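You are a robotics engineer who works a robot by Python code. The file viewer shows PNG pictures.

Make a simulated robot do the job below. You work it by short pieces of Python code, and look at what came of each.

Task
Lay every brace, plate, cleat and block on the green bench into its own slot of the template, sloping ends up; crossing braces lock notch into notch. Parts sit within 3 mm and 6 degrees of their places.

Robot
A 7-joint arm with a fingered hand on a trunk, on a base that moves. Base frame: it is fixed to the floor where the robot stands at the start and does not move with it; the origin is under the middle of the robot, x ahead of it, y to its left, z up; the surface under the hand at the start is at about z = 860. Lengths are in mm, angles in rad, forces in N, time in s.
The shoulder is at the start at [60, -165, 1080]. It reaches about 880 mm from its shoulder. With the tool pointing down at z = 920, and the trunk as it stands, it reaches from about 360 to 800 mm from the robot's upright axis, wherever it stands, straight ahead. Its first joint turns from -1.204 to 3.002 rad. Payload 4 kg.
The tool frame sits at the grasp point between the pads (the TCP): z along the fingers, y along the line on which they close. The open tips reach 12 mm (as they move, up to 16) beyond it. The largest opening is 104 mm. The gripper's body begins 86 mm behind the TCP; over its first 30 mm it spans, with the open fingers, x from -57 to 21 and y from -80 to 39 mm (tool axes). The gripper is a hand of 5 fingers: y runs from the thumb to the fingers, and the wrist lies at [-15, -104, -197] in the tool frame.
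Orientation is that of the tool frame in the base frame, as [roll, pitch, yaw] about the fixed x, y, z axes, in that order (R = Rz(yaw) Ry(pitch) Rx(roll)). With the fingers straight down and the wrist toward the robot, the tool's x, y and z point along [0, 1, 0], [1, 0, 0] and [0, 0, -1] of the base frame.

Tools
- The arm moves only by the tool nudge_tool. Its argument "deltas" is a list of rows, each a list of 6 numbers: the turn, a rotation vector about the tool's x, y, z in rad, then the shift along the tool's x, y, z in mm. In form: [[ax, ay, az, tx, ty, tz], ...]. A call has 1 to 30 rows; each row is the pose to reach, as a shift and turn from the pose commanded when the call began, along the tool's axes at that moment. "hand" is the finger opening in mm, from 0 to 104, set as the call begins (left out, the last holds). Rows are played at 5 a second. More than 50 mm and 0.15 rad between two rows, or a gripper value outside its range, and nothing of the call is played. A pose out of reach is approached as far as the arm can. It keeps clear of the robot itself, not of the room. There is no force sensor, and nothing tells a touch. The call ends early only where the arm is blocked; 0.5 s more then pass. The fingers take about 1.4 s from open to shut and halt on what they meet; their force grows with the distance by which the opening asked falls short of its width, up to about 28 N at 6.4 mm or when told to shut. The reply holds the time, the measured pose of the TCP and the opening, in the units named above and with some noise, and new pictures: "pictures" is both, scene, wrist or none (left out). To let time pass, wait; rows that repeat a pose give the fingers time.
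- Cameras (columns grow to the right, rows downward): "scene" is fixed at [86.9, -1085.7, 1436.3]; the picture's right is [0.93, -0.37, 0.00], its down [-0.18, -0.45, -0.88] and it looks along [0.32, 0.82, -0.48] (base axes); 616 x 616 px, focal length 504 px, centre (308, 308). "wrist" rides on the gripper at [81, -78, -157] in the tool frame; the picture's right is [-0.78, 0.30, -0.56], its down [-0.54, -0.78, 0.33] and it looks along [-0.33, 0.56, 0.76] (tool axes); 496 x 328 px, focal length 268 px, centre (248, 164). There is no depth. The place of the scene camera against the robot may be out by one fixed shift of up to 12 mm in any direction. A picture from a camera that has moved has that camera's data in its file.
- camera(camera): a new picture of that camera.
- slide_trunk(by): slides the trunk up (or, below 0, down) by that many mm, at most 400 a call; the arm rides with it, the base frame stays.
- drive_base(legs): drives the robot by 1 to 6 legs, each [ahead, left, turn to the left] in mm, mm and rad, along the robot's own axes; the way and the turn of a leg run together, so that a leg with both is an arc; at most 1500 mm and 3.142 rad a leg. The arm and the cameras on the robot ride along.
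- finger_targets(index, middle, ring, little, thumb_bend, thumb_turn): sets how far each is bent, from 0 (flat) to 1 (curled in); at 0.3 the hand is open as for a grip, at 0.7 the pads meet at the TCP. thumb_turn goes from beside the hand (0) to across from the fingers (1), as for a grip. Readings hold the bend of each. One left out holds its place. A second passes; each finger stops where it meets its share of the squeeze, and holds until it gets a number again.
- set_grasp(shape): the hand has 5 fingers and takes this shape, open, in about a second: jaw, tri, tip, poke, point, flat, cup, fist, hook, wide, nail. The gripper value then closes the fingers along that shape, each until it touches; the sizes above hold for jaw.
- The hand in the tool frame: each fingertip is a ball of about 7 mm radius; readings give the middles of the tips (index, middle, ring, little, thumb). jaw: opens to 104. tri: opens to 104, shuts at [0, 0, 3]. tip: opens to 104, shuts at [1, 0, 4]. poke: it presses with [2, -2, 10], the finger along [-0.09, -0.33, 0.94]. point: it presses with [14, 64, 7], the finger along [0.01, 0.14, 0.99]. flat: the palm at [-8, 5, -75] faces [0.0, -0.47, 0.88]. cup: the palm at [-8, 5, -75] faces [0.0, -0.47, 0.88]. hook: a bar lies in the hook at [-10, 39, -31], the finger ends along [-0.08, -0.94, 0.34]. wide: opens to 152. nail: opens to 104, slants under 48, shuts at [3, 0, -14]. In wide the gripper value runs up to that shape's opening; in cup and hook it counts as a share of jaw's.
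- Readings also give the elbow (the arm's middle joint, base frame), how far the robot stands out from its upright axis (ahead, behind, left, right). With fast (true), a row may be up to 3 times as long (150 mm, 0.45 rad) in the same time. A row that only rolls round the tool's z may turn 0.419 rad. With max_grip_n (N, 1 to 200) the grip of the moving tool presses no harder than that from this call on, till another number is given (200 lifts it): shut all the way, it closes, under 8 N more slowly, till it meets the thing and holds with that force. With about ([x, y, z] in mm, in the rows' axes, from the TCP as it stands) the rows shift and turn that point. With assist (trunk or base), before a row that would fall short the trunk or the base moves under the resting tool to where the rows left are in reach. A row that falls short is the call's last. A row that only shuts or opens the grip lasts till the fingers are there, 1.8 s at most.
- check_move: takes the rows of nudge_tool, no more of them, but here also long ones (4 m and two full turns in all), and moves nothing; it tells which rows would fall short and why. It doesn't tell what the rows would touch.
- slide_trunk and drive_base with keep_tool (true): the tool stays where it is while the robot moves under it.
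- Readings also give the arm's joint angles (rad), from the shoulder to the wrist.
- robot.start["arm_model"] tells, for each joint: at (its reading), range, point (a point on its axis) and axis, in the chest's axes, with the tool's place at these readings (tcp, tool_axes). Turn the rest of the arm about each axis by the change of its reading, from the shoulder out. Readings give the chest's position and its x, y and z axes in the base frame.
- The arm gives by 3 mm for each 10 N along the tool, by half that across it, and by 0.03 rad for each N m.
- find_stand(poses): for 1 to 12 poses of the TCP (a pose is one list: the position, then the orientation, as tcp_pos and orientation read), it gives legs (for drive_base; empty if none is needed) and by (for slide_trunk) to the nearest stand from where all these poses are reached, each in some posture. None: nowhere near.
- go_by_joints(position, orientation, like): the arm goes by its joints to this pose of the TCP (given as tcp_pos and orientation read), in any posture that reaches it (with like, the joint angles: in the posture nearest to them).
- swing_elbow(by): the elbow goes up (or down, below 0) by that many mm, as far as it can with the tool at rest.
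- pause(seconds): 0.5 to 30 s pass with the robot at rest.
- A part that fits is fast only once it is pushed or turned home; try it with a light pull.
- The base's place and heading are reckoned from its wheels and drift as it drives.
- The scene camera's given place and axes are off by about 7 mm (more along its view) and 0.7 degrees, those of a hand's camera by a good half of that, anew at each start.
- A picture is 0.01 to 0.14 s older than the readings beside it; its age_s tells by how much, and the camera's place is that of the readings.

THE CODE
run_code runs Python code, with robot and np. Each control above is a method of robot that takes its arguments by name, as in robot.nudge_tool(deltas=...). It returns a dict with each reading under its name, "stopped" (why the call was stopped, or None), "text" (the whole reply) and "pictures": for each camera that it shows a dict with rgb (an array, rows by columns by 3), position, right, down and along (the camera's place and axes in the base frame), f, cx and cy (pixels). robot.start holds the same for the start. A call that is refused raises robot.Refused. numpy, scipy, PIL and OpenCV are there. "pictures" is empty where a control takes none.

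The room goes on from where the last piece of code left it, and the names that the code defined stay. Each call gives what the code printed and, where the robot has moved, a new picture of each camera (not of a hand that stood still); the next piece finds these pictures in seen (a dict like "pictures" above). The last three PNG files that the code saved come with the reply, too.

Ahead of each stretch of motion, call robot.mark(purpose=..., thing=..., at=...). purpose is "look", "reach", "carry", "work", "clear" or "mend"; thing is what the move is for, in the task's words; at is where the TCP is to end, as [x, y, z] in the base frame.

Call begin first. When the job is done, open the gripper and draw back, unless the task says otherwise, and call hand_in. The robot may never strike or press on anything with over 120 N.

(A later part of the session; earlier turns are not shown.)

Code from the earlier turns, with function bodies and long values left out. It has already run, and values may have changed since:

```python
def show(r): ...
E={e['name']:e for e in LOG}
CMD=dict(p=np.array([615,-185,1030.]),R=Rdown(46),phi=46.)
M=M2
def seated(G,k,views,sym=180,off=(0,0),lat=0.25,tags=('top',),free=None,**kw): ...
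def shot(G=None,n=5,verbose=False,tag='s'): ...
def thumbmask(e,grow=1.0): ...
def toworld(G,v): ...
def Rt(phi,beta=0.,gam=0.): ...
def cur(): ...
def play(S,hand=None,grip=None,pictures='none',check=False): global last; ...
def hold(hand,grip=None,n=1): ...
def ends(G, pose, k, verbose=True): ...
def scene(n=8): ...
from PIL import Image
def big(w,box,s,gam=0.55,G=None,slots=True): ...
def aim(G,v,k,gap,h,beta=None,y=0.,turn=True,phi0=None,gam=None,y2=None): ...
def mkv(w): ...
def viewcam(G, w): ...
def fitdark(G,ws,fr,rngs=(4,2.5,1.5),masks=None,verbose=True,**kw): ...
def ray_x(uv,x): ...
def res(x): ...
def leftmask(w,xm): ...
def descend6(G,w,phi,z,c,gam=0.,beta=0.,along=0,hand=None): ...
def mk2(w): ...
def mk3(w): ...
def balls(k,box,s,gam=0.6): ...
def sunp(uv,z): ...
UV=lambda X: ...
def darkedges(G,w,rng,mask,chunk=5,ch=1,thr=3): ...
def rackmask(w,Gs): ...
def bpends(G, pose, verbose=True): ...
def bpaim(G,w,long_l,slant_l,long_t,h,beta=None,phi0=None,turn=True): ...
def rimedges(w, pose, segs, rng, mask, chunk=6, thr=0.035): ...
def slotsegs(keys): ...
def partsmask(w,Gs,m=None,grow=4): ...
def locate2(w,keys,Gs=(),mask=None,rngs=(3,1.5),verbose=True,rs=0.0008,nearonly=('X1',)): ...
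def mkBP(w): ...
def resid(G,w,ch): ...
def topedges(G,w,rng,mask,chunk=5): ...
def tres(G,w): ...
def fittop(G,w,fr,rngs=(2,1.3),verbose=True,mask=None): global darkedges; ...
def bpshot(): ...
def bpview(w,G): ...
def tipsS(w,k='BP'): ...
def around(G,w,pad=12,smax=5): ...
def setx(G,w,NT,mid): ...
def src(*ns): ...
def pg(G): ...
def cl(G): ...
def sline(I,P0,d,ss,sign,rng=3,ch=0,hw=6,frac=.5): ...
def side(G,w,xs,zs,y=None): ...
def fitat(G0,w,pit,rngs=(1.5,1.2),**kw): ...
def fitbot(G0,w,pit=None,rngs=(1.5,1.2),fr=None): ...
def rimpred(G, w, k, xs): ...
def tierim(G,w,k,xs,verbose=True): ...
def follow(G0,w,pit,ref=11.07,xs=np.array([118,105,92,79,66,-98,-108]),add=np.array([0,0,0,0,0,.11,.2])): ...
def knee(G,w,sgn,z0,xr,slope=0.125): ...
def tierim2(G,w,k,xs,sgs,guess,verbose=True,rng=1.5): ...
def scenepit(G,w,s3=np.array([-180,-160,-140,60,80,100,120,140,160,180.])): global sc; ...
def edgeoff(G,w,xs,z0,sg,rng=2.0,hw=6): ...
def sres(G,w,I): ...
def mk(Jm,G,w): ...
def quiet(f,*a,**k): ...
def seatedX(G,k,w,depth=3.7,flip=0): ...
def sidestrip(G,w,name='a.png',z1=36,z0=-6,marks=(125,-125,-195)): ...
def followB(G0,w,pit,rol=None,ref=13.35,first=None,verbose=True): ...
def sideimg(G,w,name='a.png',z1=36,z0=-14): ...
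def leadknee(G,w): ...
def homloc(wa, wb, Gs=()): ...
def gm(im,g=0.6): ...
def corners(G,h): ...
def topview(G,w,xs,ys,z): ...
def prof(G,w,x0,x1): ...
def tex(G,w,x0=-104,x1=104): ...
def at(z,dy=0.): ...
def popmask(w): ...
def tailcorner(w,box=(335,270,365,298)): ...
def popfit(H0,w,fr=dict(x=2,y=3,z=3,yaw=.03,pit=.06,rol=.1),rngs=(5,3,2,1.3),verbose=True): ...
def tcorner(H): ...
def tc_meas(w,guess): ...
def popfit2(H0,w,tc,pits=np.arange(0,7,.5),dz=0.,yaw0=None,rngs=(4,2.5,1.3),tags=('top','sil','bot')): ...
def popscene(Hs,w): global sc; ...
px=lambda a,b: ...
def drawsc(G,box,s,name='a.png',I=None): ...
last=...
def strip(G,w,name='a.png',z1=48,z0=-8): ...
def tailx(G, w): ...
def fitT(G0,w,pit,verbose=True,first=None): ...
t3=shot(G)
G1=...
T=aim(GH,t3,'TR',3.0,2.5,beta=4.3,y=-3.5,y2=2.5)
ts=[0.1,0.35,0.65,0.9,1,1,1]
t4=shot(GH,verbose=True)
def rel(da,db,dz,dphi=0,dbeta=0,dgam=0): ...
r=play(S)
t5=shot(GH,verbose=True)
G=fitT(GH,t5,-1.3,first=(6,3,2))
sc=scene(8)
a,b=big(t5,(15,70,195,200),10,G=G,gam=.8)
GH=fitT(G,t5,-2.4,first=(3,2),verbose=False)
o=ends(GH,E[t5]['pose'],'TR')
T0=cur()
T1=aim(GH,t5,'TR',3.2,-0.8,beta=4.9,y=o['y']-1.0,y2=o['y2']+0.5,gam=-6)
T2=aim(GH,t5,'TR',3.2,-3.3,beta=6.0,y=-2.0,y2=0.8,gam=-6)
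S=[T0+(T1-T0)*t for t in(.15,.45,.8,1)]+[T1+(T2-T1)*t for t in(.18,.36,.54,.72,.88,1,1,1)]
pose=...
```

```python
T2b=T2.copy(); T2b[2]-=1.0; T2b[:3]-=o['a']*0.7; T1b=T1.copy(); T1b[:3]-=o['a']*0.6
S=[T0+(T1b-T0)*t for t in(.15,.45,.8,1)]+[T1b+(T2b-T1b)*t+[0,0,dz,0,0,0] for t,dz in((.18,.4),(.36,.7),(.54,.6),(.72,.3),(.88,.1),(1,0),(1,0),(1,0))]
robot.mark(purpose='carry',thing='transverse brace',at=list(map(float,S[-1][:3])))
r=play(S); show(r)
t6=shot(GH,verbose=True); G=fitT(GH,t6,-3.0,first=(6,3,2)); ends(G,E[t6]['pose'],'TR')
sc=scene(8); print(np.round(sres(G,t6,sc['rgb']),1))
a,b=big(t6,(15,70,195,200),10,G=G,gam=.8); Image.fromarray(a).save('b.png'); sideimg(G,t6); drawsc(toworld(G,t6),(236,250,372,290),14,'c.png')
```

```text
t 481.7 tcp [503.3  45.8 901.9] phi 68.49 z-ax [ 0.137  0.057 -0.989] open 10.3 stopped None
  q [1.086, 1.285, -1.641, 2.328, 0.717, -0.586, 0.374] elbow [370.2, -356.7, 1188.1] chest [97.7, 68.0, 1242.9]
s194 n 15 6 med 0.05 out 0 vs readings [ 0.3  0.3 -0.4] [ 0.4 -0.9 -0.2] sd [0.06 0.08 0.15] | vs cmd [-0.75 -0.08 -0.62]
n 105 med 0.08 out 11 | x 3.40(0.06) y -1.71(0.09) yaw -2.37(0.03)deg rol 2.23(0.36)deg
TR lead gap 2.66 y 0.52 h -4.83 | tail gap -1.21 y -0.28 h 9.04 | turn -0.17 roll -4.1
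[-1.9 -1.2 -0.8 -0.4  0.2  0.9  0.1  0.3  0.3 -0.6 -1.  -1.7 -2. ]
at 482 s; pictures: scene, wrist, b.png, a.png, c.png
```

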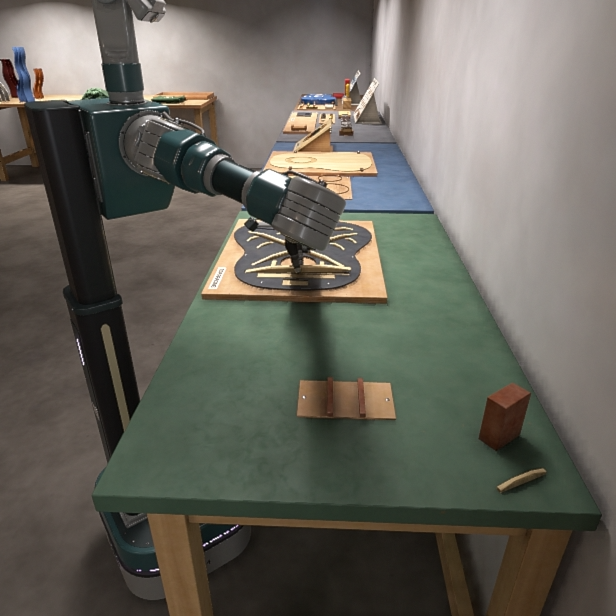

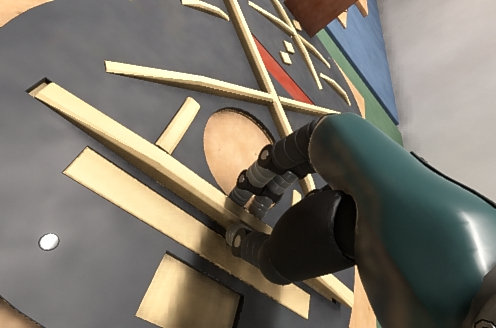

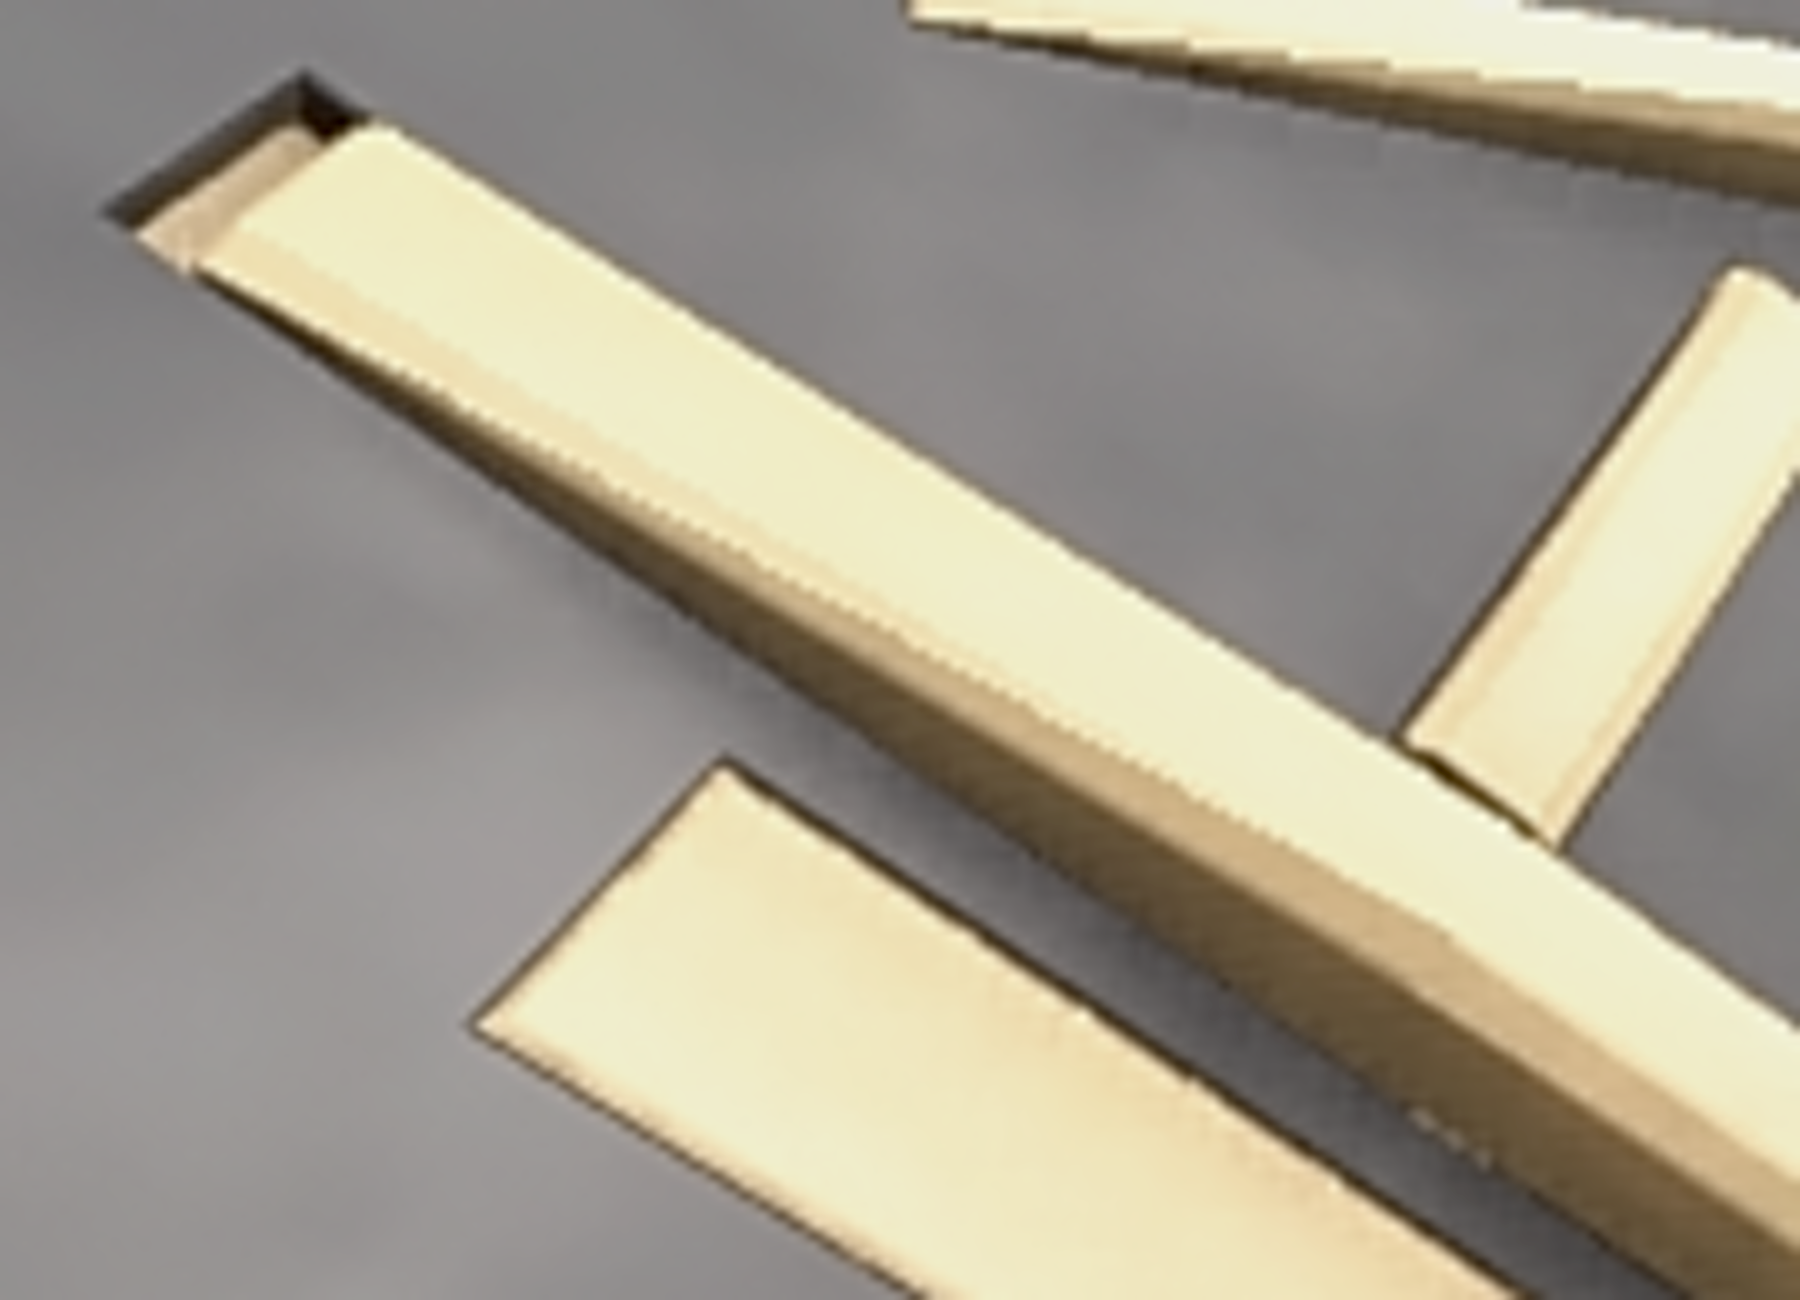

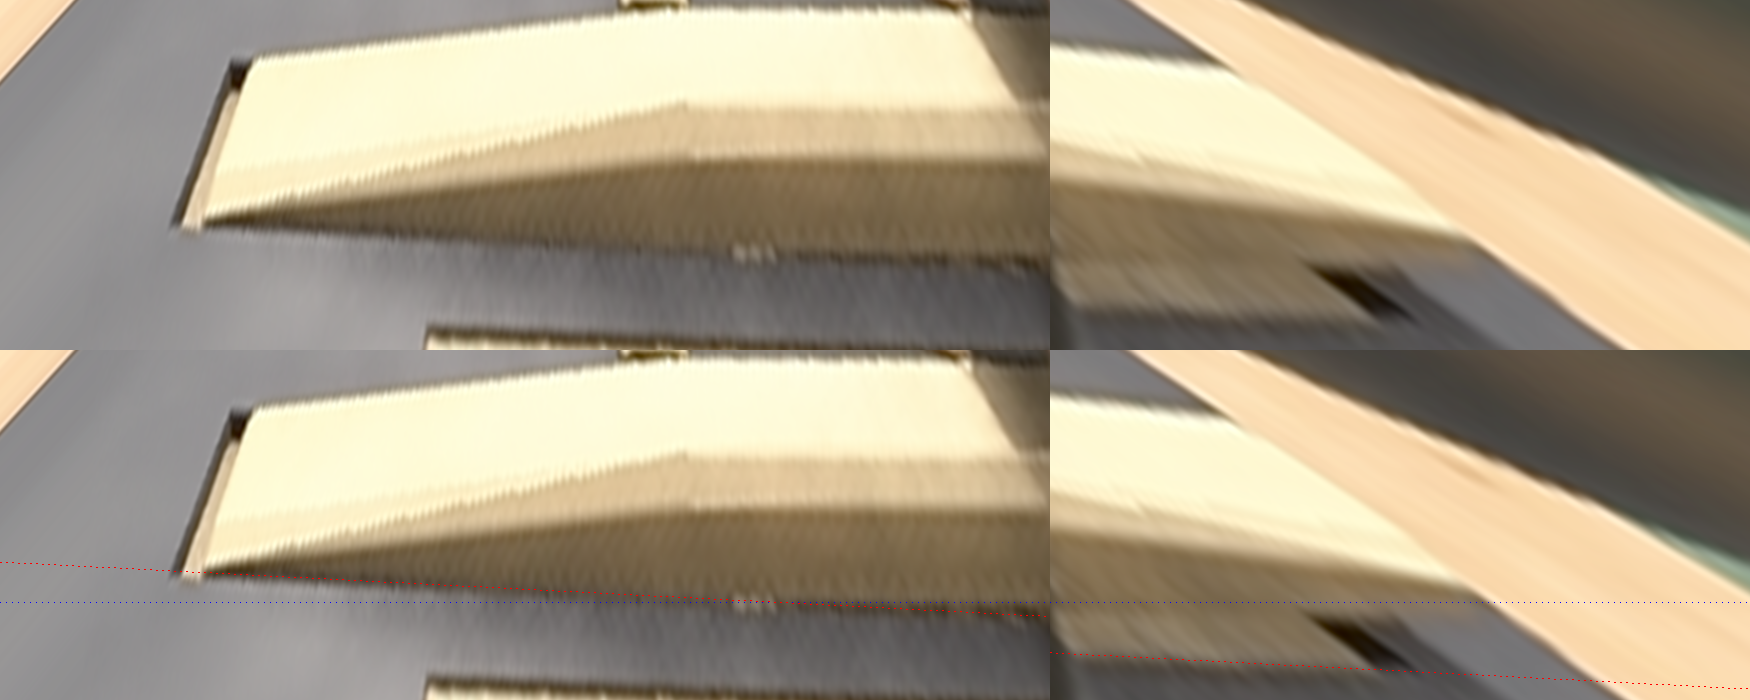

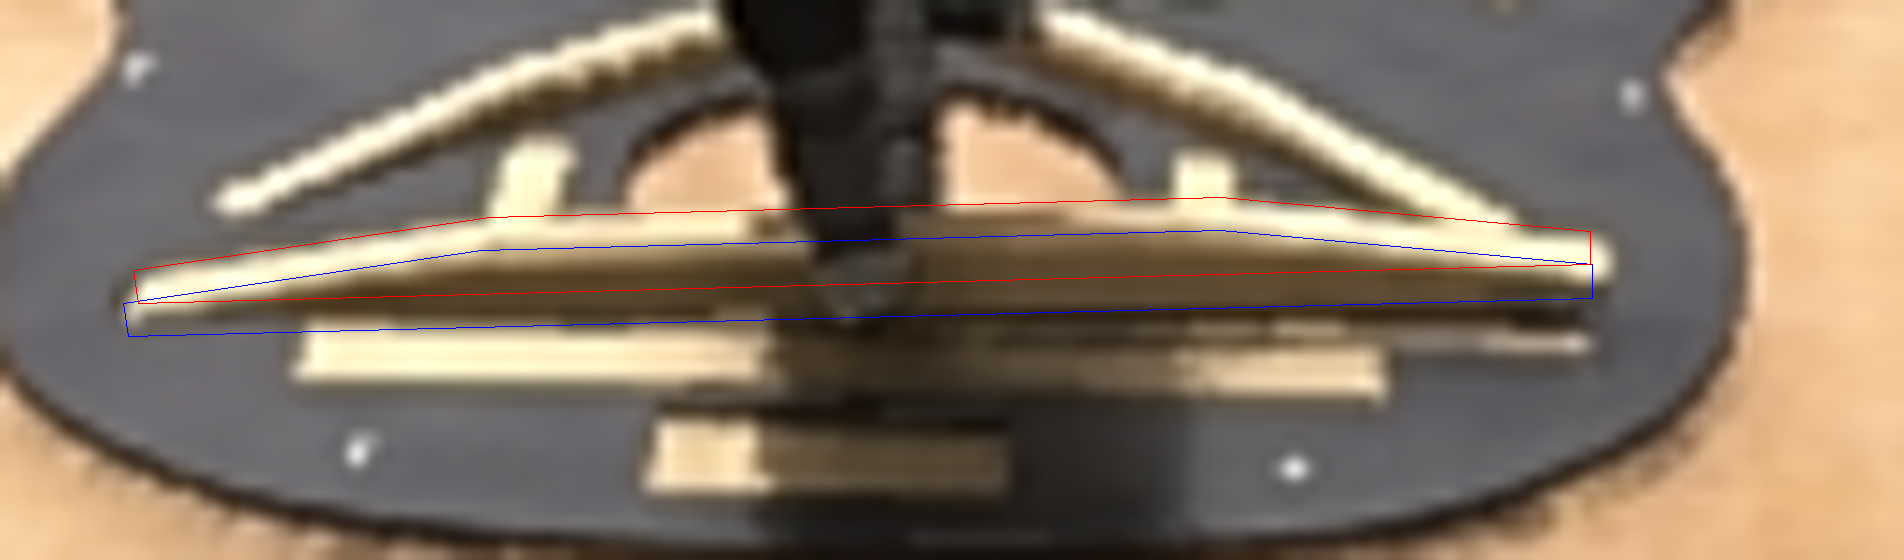

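```python
K=cl(G); K['x']-=2; K['z']-=0.7; K['y']-=0.33
K=fitT(K,t6,-2.9,first=None); o=ends(K,E[t6]['pose'],'TR'); GH=K
assert 3.5<o['gap']<6
T0=cur(); T1=aim(GH,t6,'TR',-0.3,-3.8,beta=5.3,y=0.0,y2=0.0,gam=-2.7); print(T0,T1,sep='\n')
S=[T0+(T1-T0)*t for t in(.12,.32,.55,.75,.92,1,1,1)]
robot.mark(purpose='carry',thing='transverse brace',at=list(map(float,S[-1][:3])))
r=play(S); show(r)
t7=shot(GH,verbose=True); G=fitT(GH,t7,-2.9,first=(3,2)); ends(G,E[t7]['pose'],'TR')
sc=scene(8); print(np.round(sres(G,t7,sc['rgb']),1))
a,b=big(t7,(15,60,375,315),5,G=G,gam=.8); Image.fromarray(a).save('b.png'); sideimg(G,t7); drawsc(toworld(G,t7),(236,250,372,290),14,'c.png')
```

```text
n 107 med 0.08 out 11 | x 1.14(0.04) y -2.22(0.09) yaw -2.51(0.03)deg rol 1.93(0.35)deg
TR lead gap 4.88 y 0.36 h -4.15 | tail gap -3.40 y -1.15 h 10.12 | turn -0.31 roll -4.4
[504.4019924   46.50050756 902.74815356  67.74845657   6.          -6.        ]
[500.32127974  49.58047777 901.66488085  68.23920055   5.3         -2.7       ]
t 483.4 tcp [499.7  50.  902.5] phi 68.49 z-ax [ 0.102  0.008 -0.995] open 9.1 stopped None
  q [1.114, 1.246, -1.642, 2.328, 0.778, -0.672, 0.36] elbow [383.4, -350.1, 1180.2] chest [98.1, 67.9, 1242.9]
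s195 n 10 9 med 0.02 out 0 vs readings [-0.4 -0.8 -0.6] [-1.1  0.7  0.2] sd [0.15 0.07 0.3 ] | vs cmd [-0.91 -0.19 -0.18]
n 104 med 0.12 out 16 | x -0.01(0.04) y -2.69(0.11) yaw -2.39(0.04)deg rol 1.19(0.40)deg
TR lead gap 0.70 y -0.68 h -2.87 | tail gap 0.61 y -0.60 h 7.87 | turn 0.02 roll -1.6
[-3.6 -2.8 -2.  -1.8 -0.6  4.2 -1.4 -1.2 -1.2 -1.9 -2.4 -3.  -3.4]
at 483 s; pictures: scene, wrist, b.png, a.png, c.png
```

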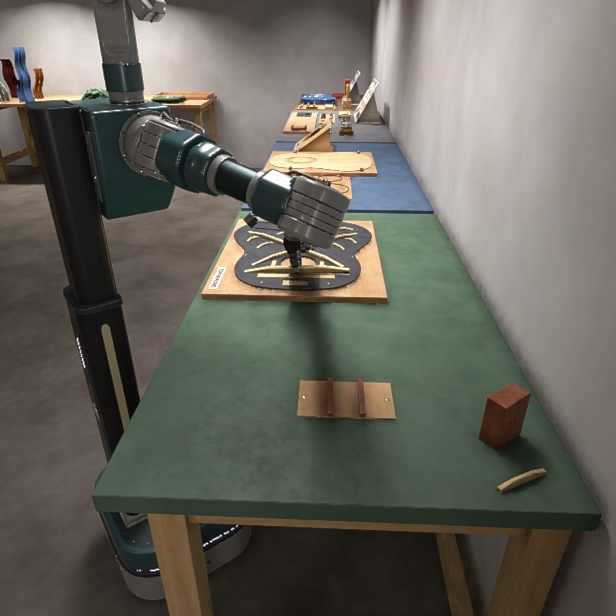

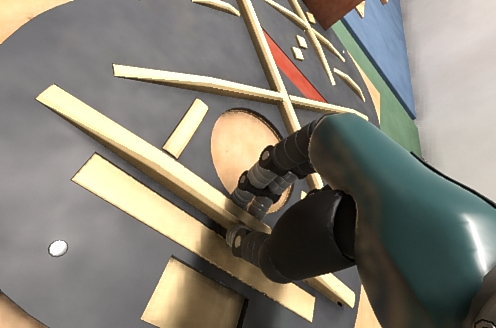

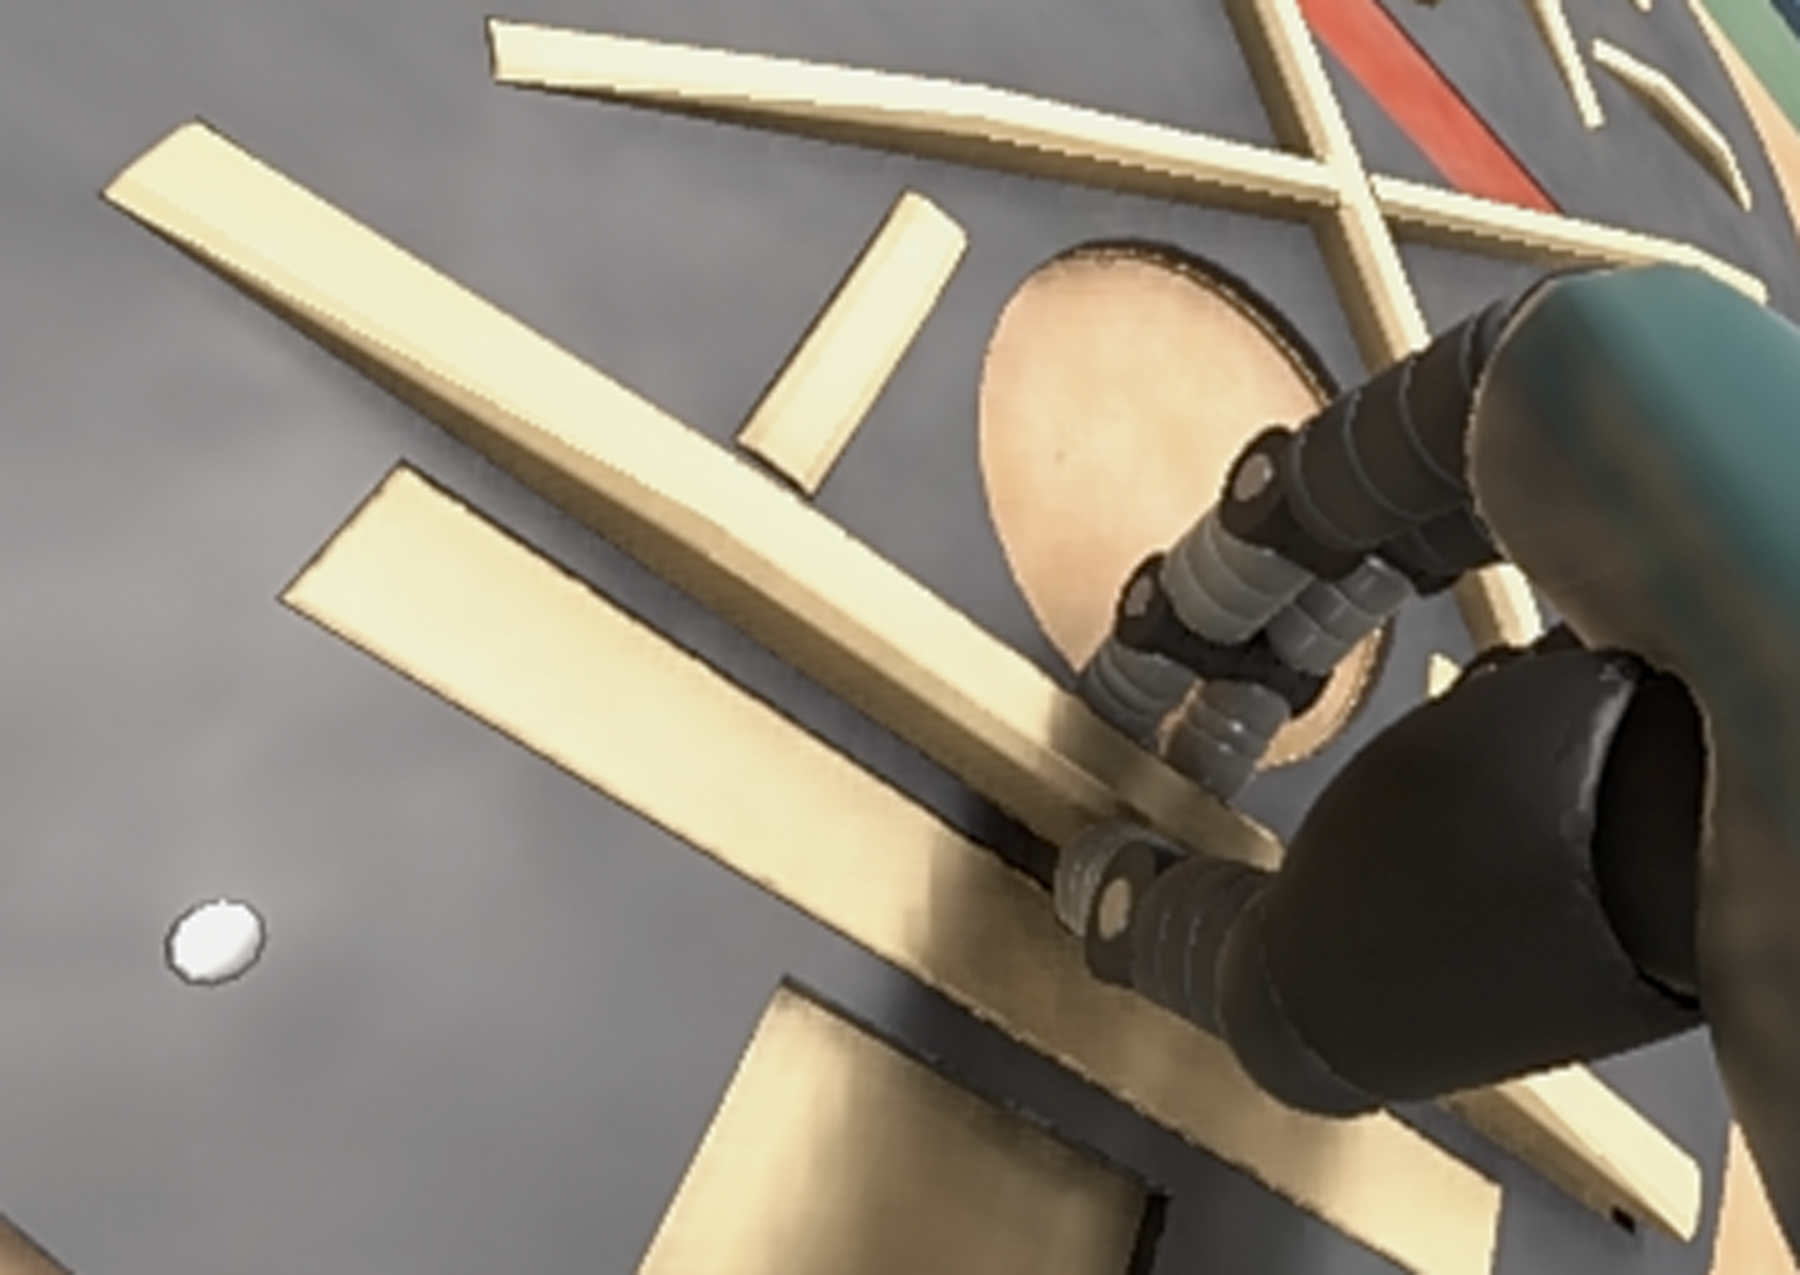

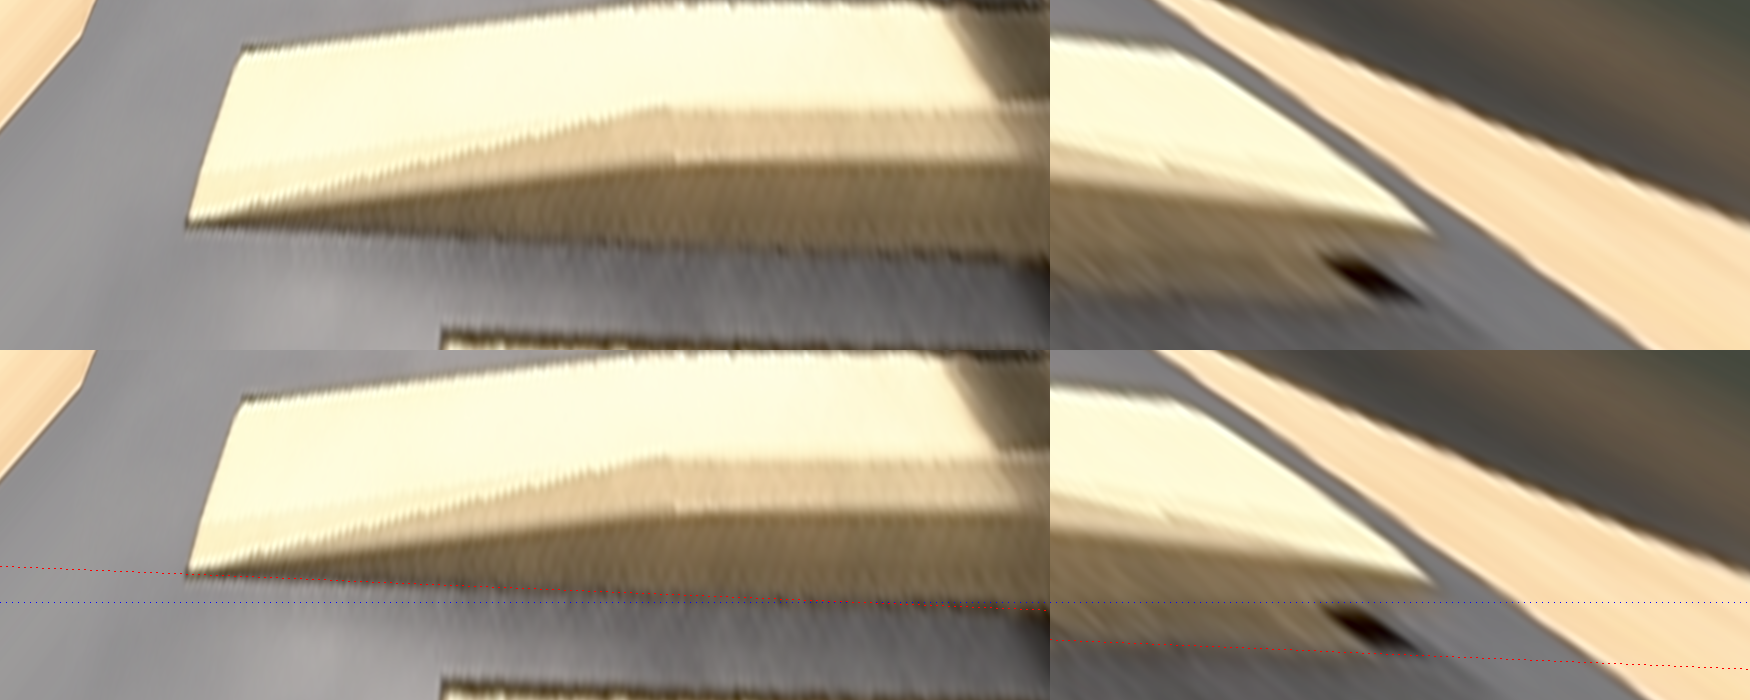

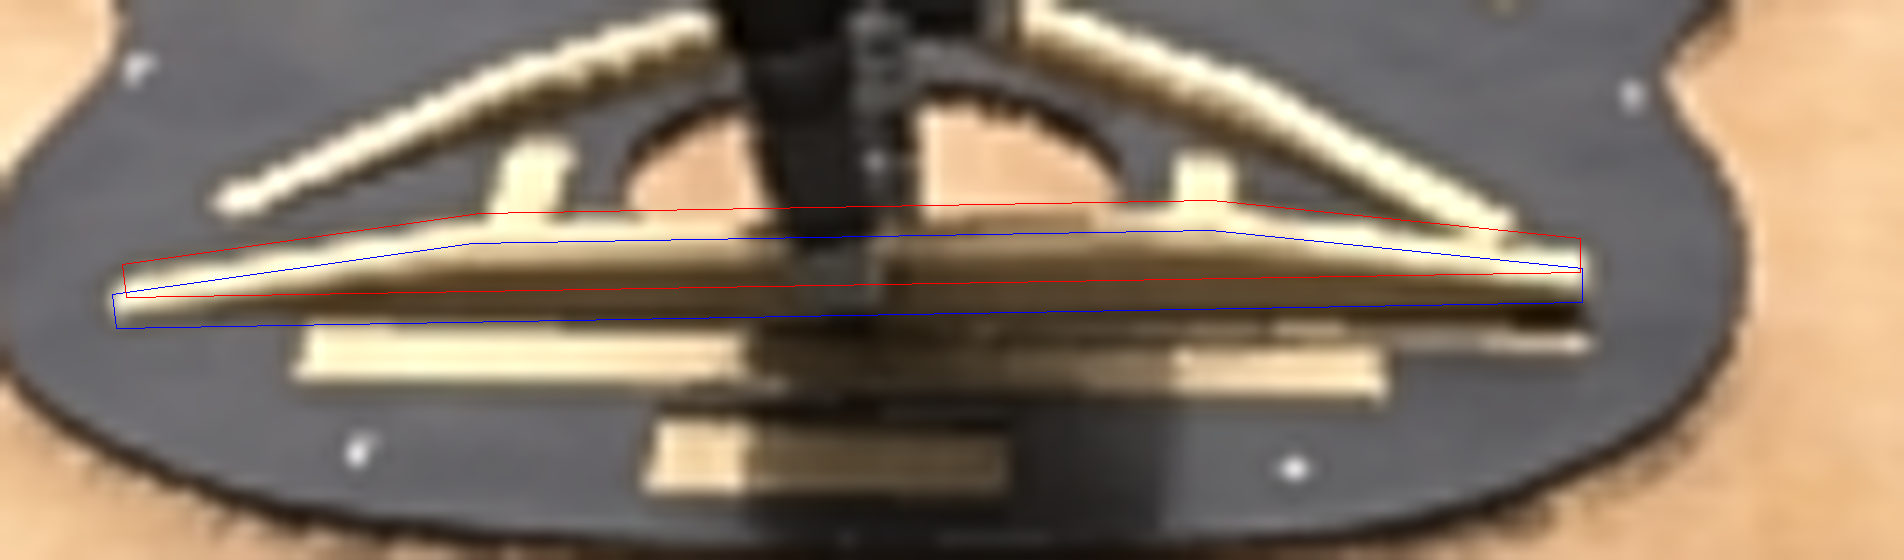

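```python
GH=G; o=ends(GH,E[t7]['pose'],'TR'); T0=cur(); print(E[t7]['pose'][0])
T1=rel(0.1,0.2,-3.0,0,-1.1,0.7)
S=[T0+(T1-T0)*t for t in(.2,.5,.8,1,1,1)]
robot.mark(purpose='carry',thing='transverse brace',at=list(map(float,S[-1][:3])))
r=play(S); show(r); print(last['fingertips'])
t8=shot(GH,verbose=True); G=fitT(GH,t8,-2.9,first=(3,2)); ends(G,E[t8]['pose'],'TR')
sc=scene(8); print(np.round(sres(G,t8,sc['rgb']),1))
a,b=big(t8,(15,60,375,315),5,G=G,gam=.8); Image.fromarray(a).save('b.png'); sideimg(G,t8); drawsc(toworld(G,t8),(236,250,372,290),14,'c.png')
```

```text
TR lead gap 0.70 y -0.68 h -2.87 | tail gap 0.61 y -0.60 h 7.87 | turn 0.02 roll -1.6
[499.41081047  49.39434156 901.48717802]
t 484.7 tcp [498.7  49.9 898.8] phi 68.42 z-ax [ 0.083  0.009 -0.996] open 9.1 stopped None
  q [1.119, 1.239, -1.646, 2.314, 0.815, -0.668, 0.342] elbow [379.8, -352.1, 1186.2] chest [98.0, 67.8, 1242.9]
[[7.6, 9.4, 3.3], [-8.2, 8.8, 3.8], [-25.1, -4.0, -66.7], [-37.3, -5.2, -71.7], [0.3, -13.5, 3.2]]
s196 n 9 11 med 0.05 out 0 vs readings [ 0.3 -0.6  0. ] [-0.2 -0.1  0.2] sd [0.23 0.07 0.45] | vs cmd [-0.8   0.07  0.17]
n 99 med 0.12 out 10 | x -0.84(0.05) y -2.62(0.10) yaw -2.07(0.04)deg rol 0.59(0.39)deg
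TR lead gap 1.11 y -0.89 h -2.99 | tail gap 0.06 y 0.60 h 2.81 | turn 0.31 roll -1.8
[-2.4 -1.7 -1.3 -1.   0.2  7.2 -0.7 -0.5 -0.7 -1.4 -2.  -2.7 -3.1]
at 485 s; pictures: scene, wrist, b.png, a.png, c.png
```

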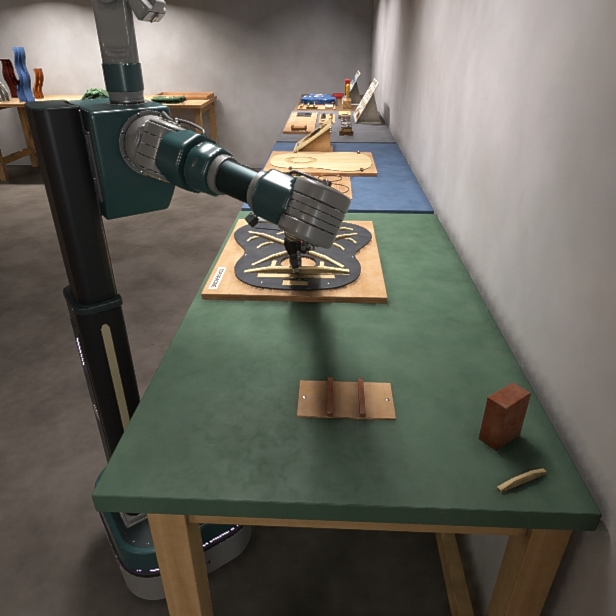

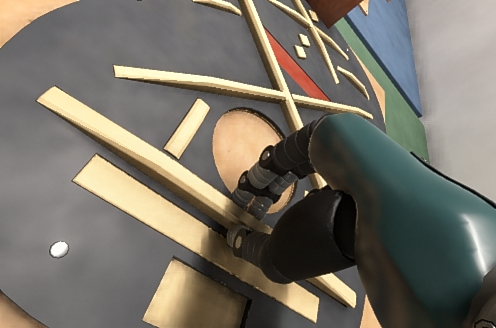

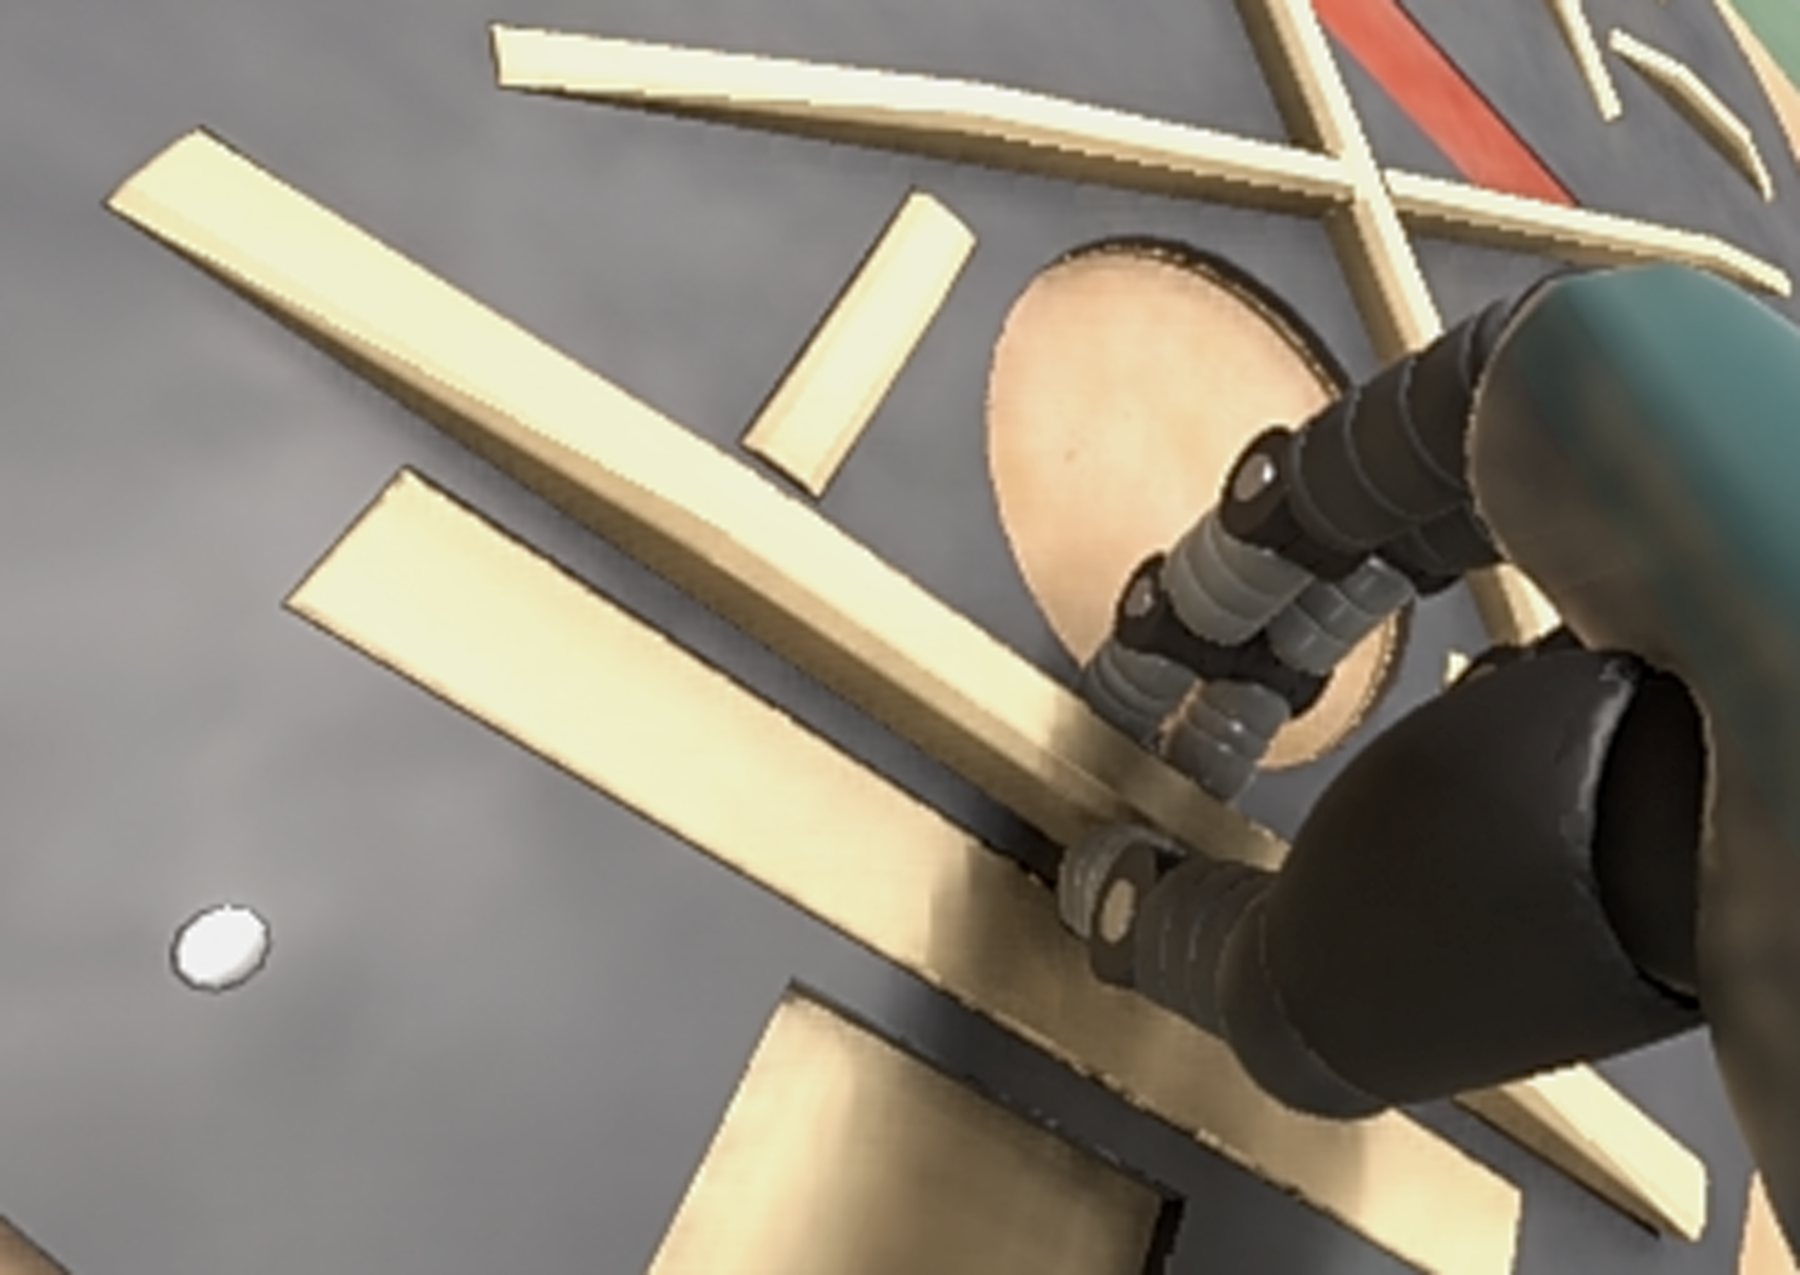

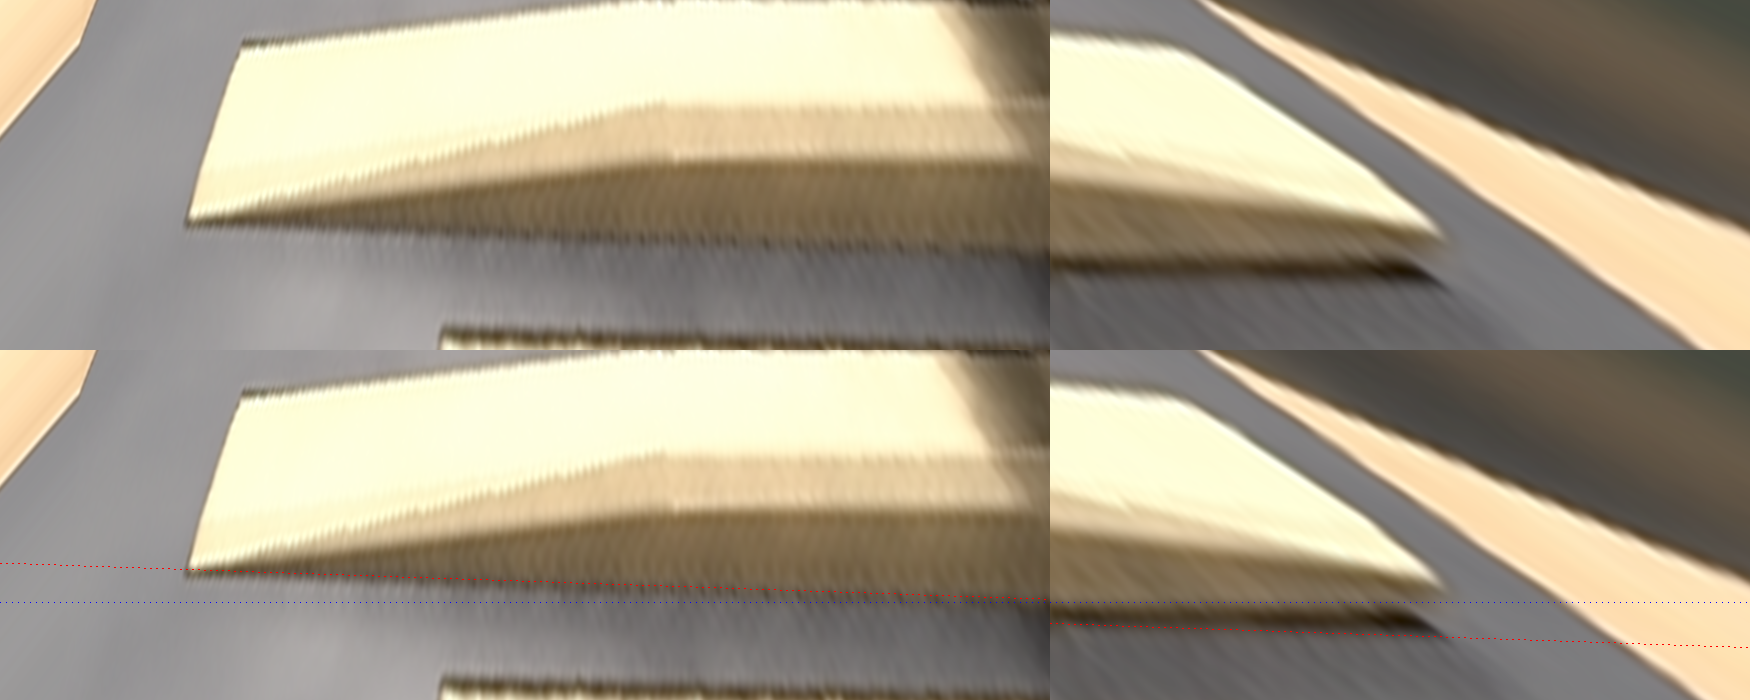

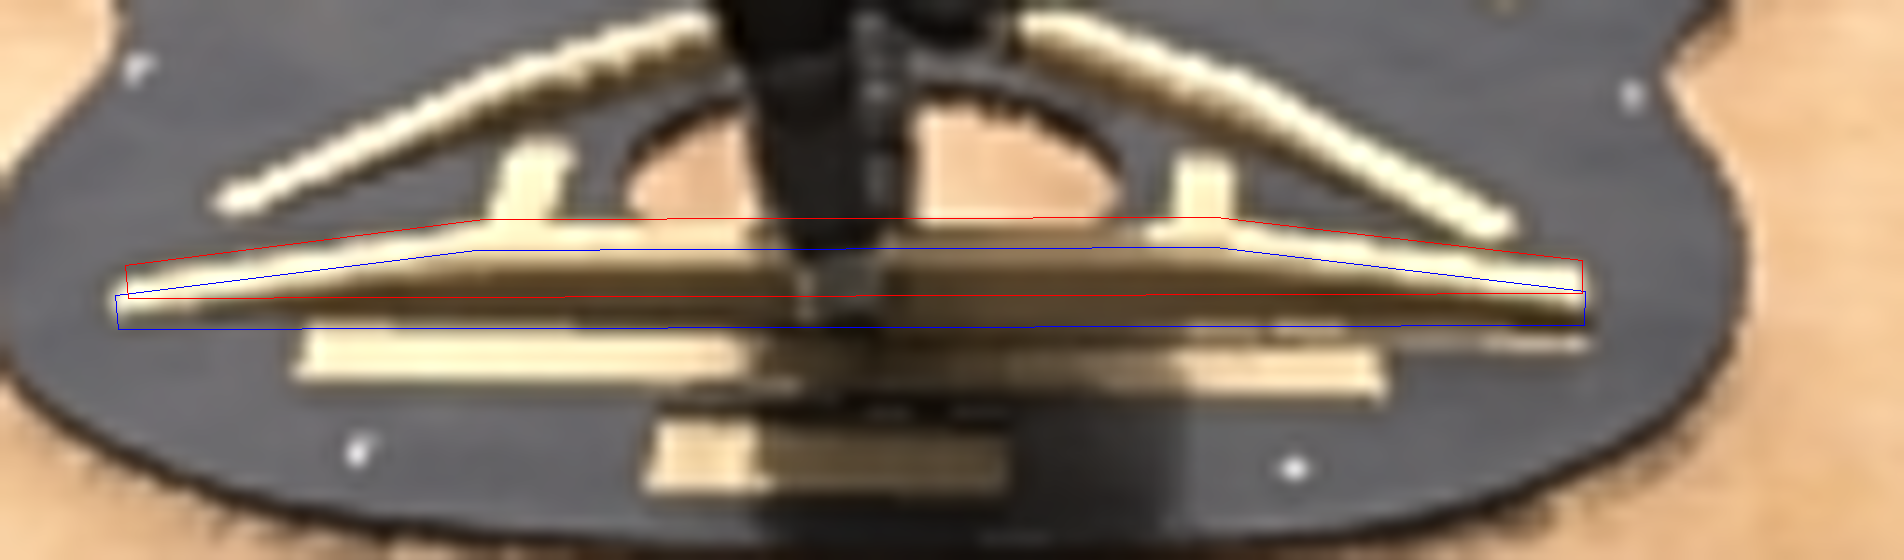

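```python
robot.mark(purpose='clear',thing='transverse brace',at=list(map(float,CMD['p'])))
r=hold(20); show(r)
t9=shot(G); HT=seatedX(G,'TR',t9); 
a,b=big(t9,(15,60,375,315),5,G=HT,gam=.8); Image.fromarray(b).save('b.png'); sideimg(HT,t9); sc=scene(8); drawsc(HT,(236,250,372,290),14,'c.png'); print(np.round(sres(HT,t9,sc['rgb']),1))
K=seated(G,'TR',[t9],tags=('top','sil'),chunk=4,mask=thumbmask(E[t9])); ends(K,E[t9]['pose'],'TR')
```

```text
t 485.9 open 17.8 tips [[7.8, 15.2, 4.1], [-8.5, 13.9, 4.1], [-0.8, -17.7, 2.6]]
t 485.9 tcp [499.   49.9 900.2] phi 68.52 z-ax [ 0.081  0.008 -0.997] open 17.8 stopped None
  q [1.119, 1.239, -1.646, 2.314, 0.817, -0.668, 0.342] elbow [382.5, -348.1, 1187.4] chest [97.5, 68.4, 1242.9]
s197 n 9 10 med 0.02 out 0 vs readings [-0.6 -0.4 -0.7] [-0.7  0.4  0.2] sd [0.23 0.07 0.45] | vs cmd [-2.04  1.03  0.66]
[-3.  -2.4 -2.1 -1.7 -0.6  7.2 -0.7 -0.6 -0.6 -1.5 -1.8 -2.3 -2.9]
n 65 med 0.04 out 0 | x 499.93(0.11) y 47.55(0.24) z 882.18(0.48) yaw 156.00(0.11)deg pit -0.09(0.23)deg rol 1.05(0.82)deg
TR off along 0.02 across 0.06 height -3.76 turn 0.01 deg; pitch 0.09 roll 1.05 world [-0.04 -0.04 -3.76]
TR lead gap 0.53 y -0.08 h -3.55 | tail gap 0.57 y -0.03 h -3.97 | turn 0.01 roll 1.0
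at 486 s; pictures: scene, wrist, b.png, a.png, c.png
```

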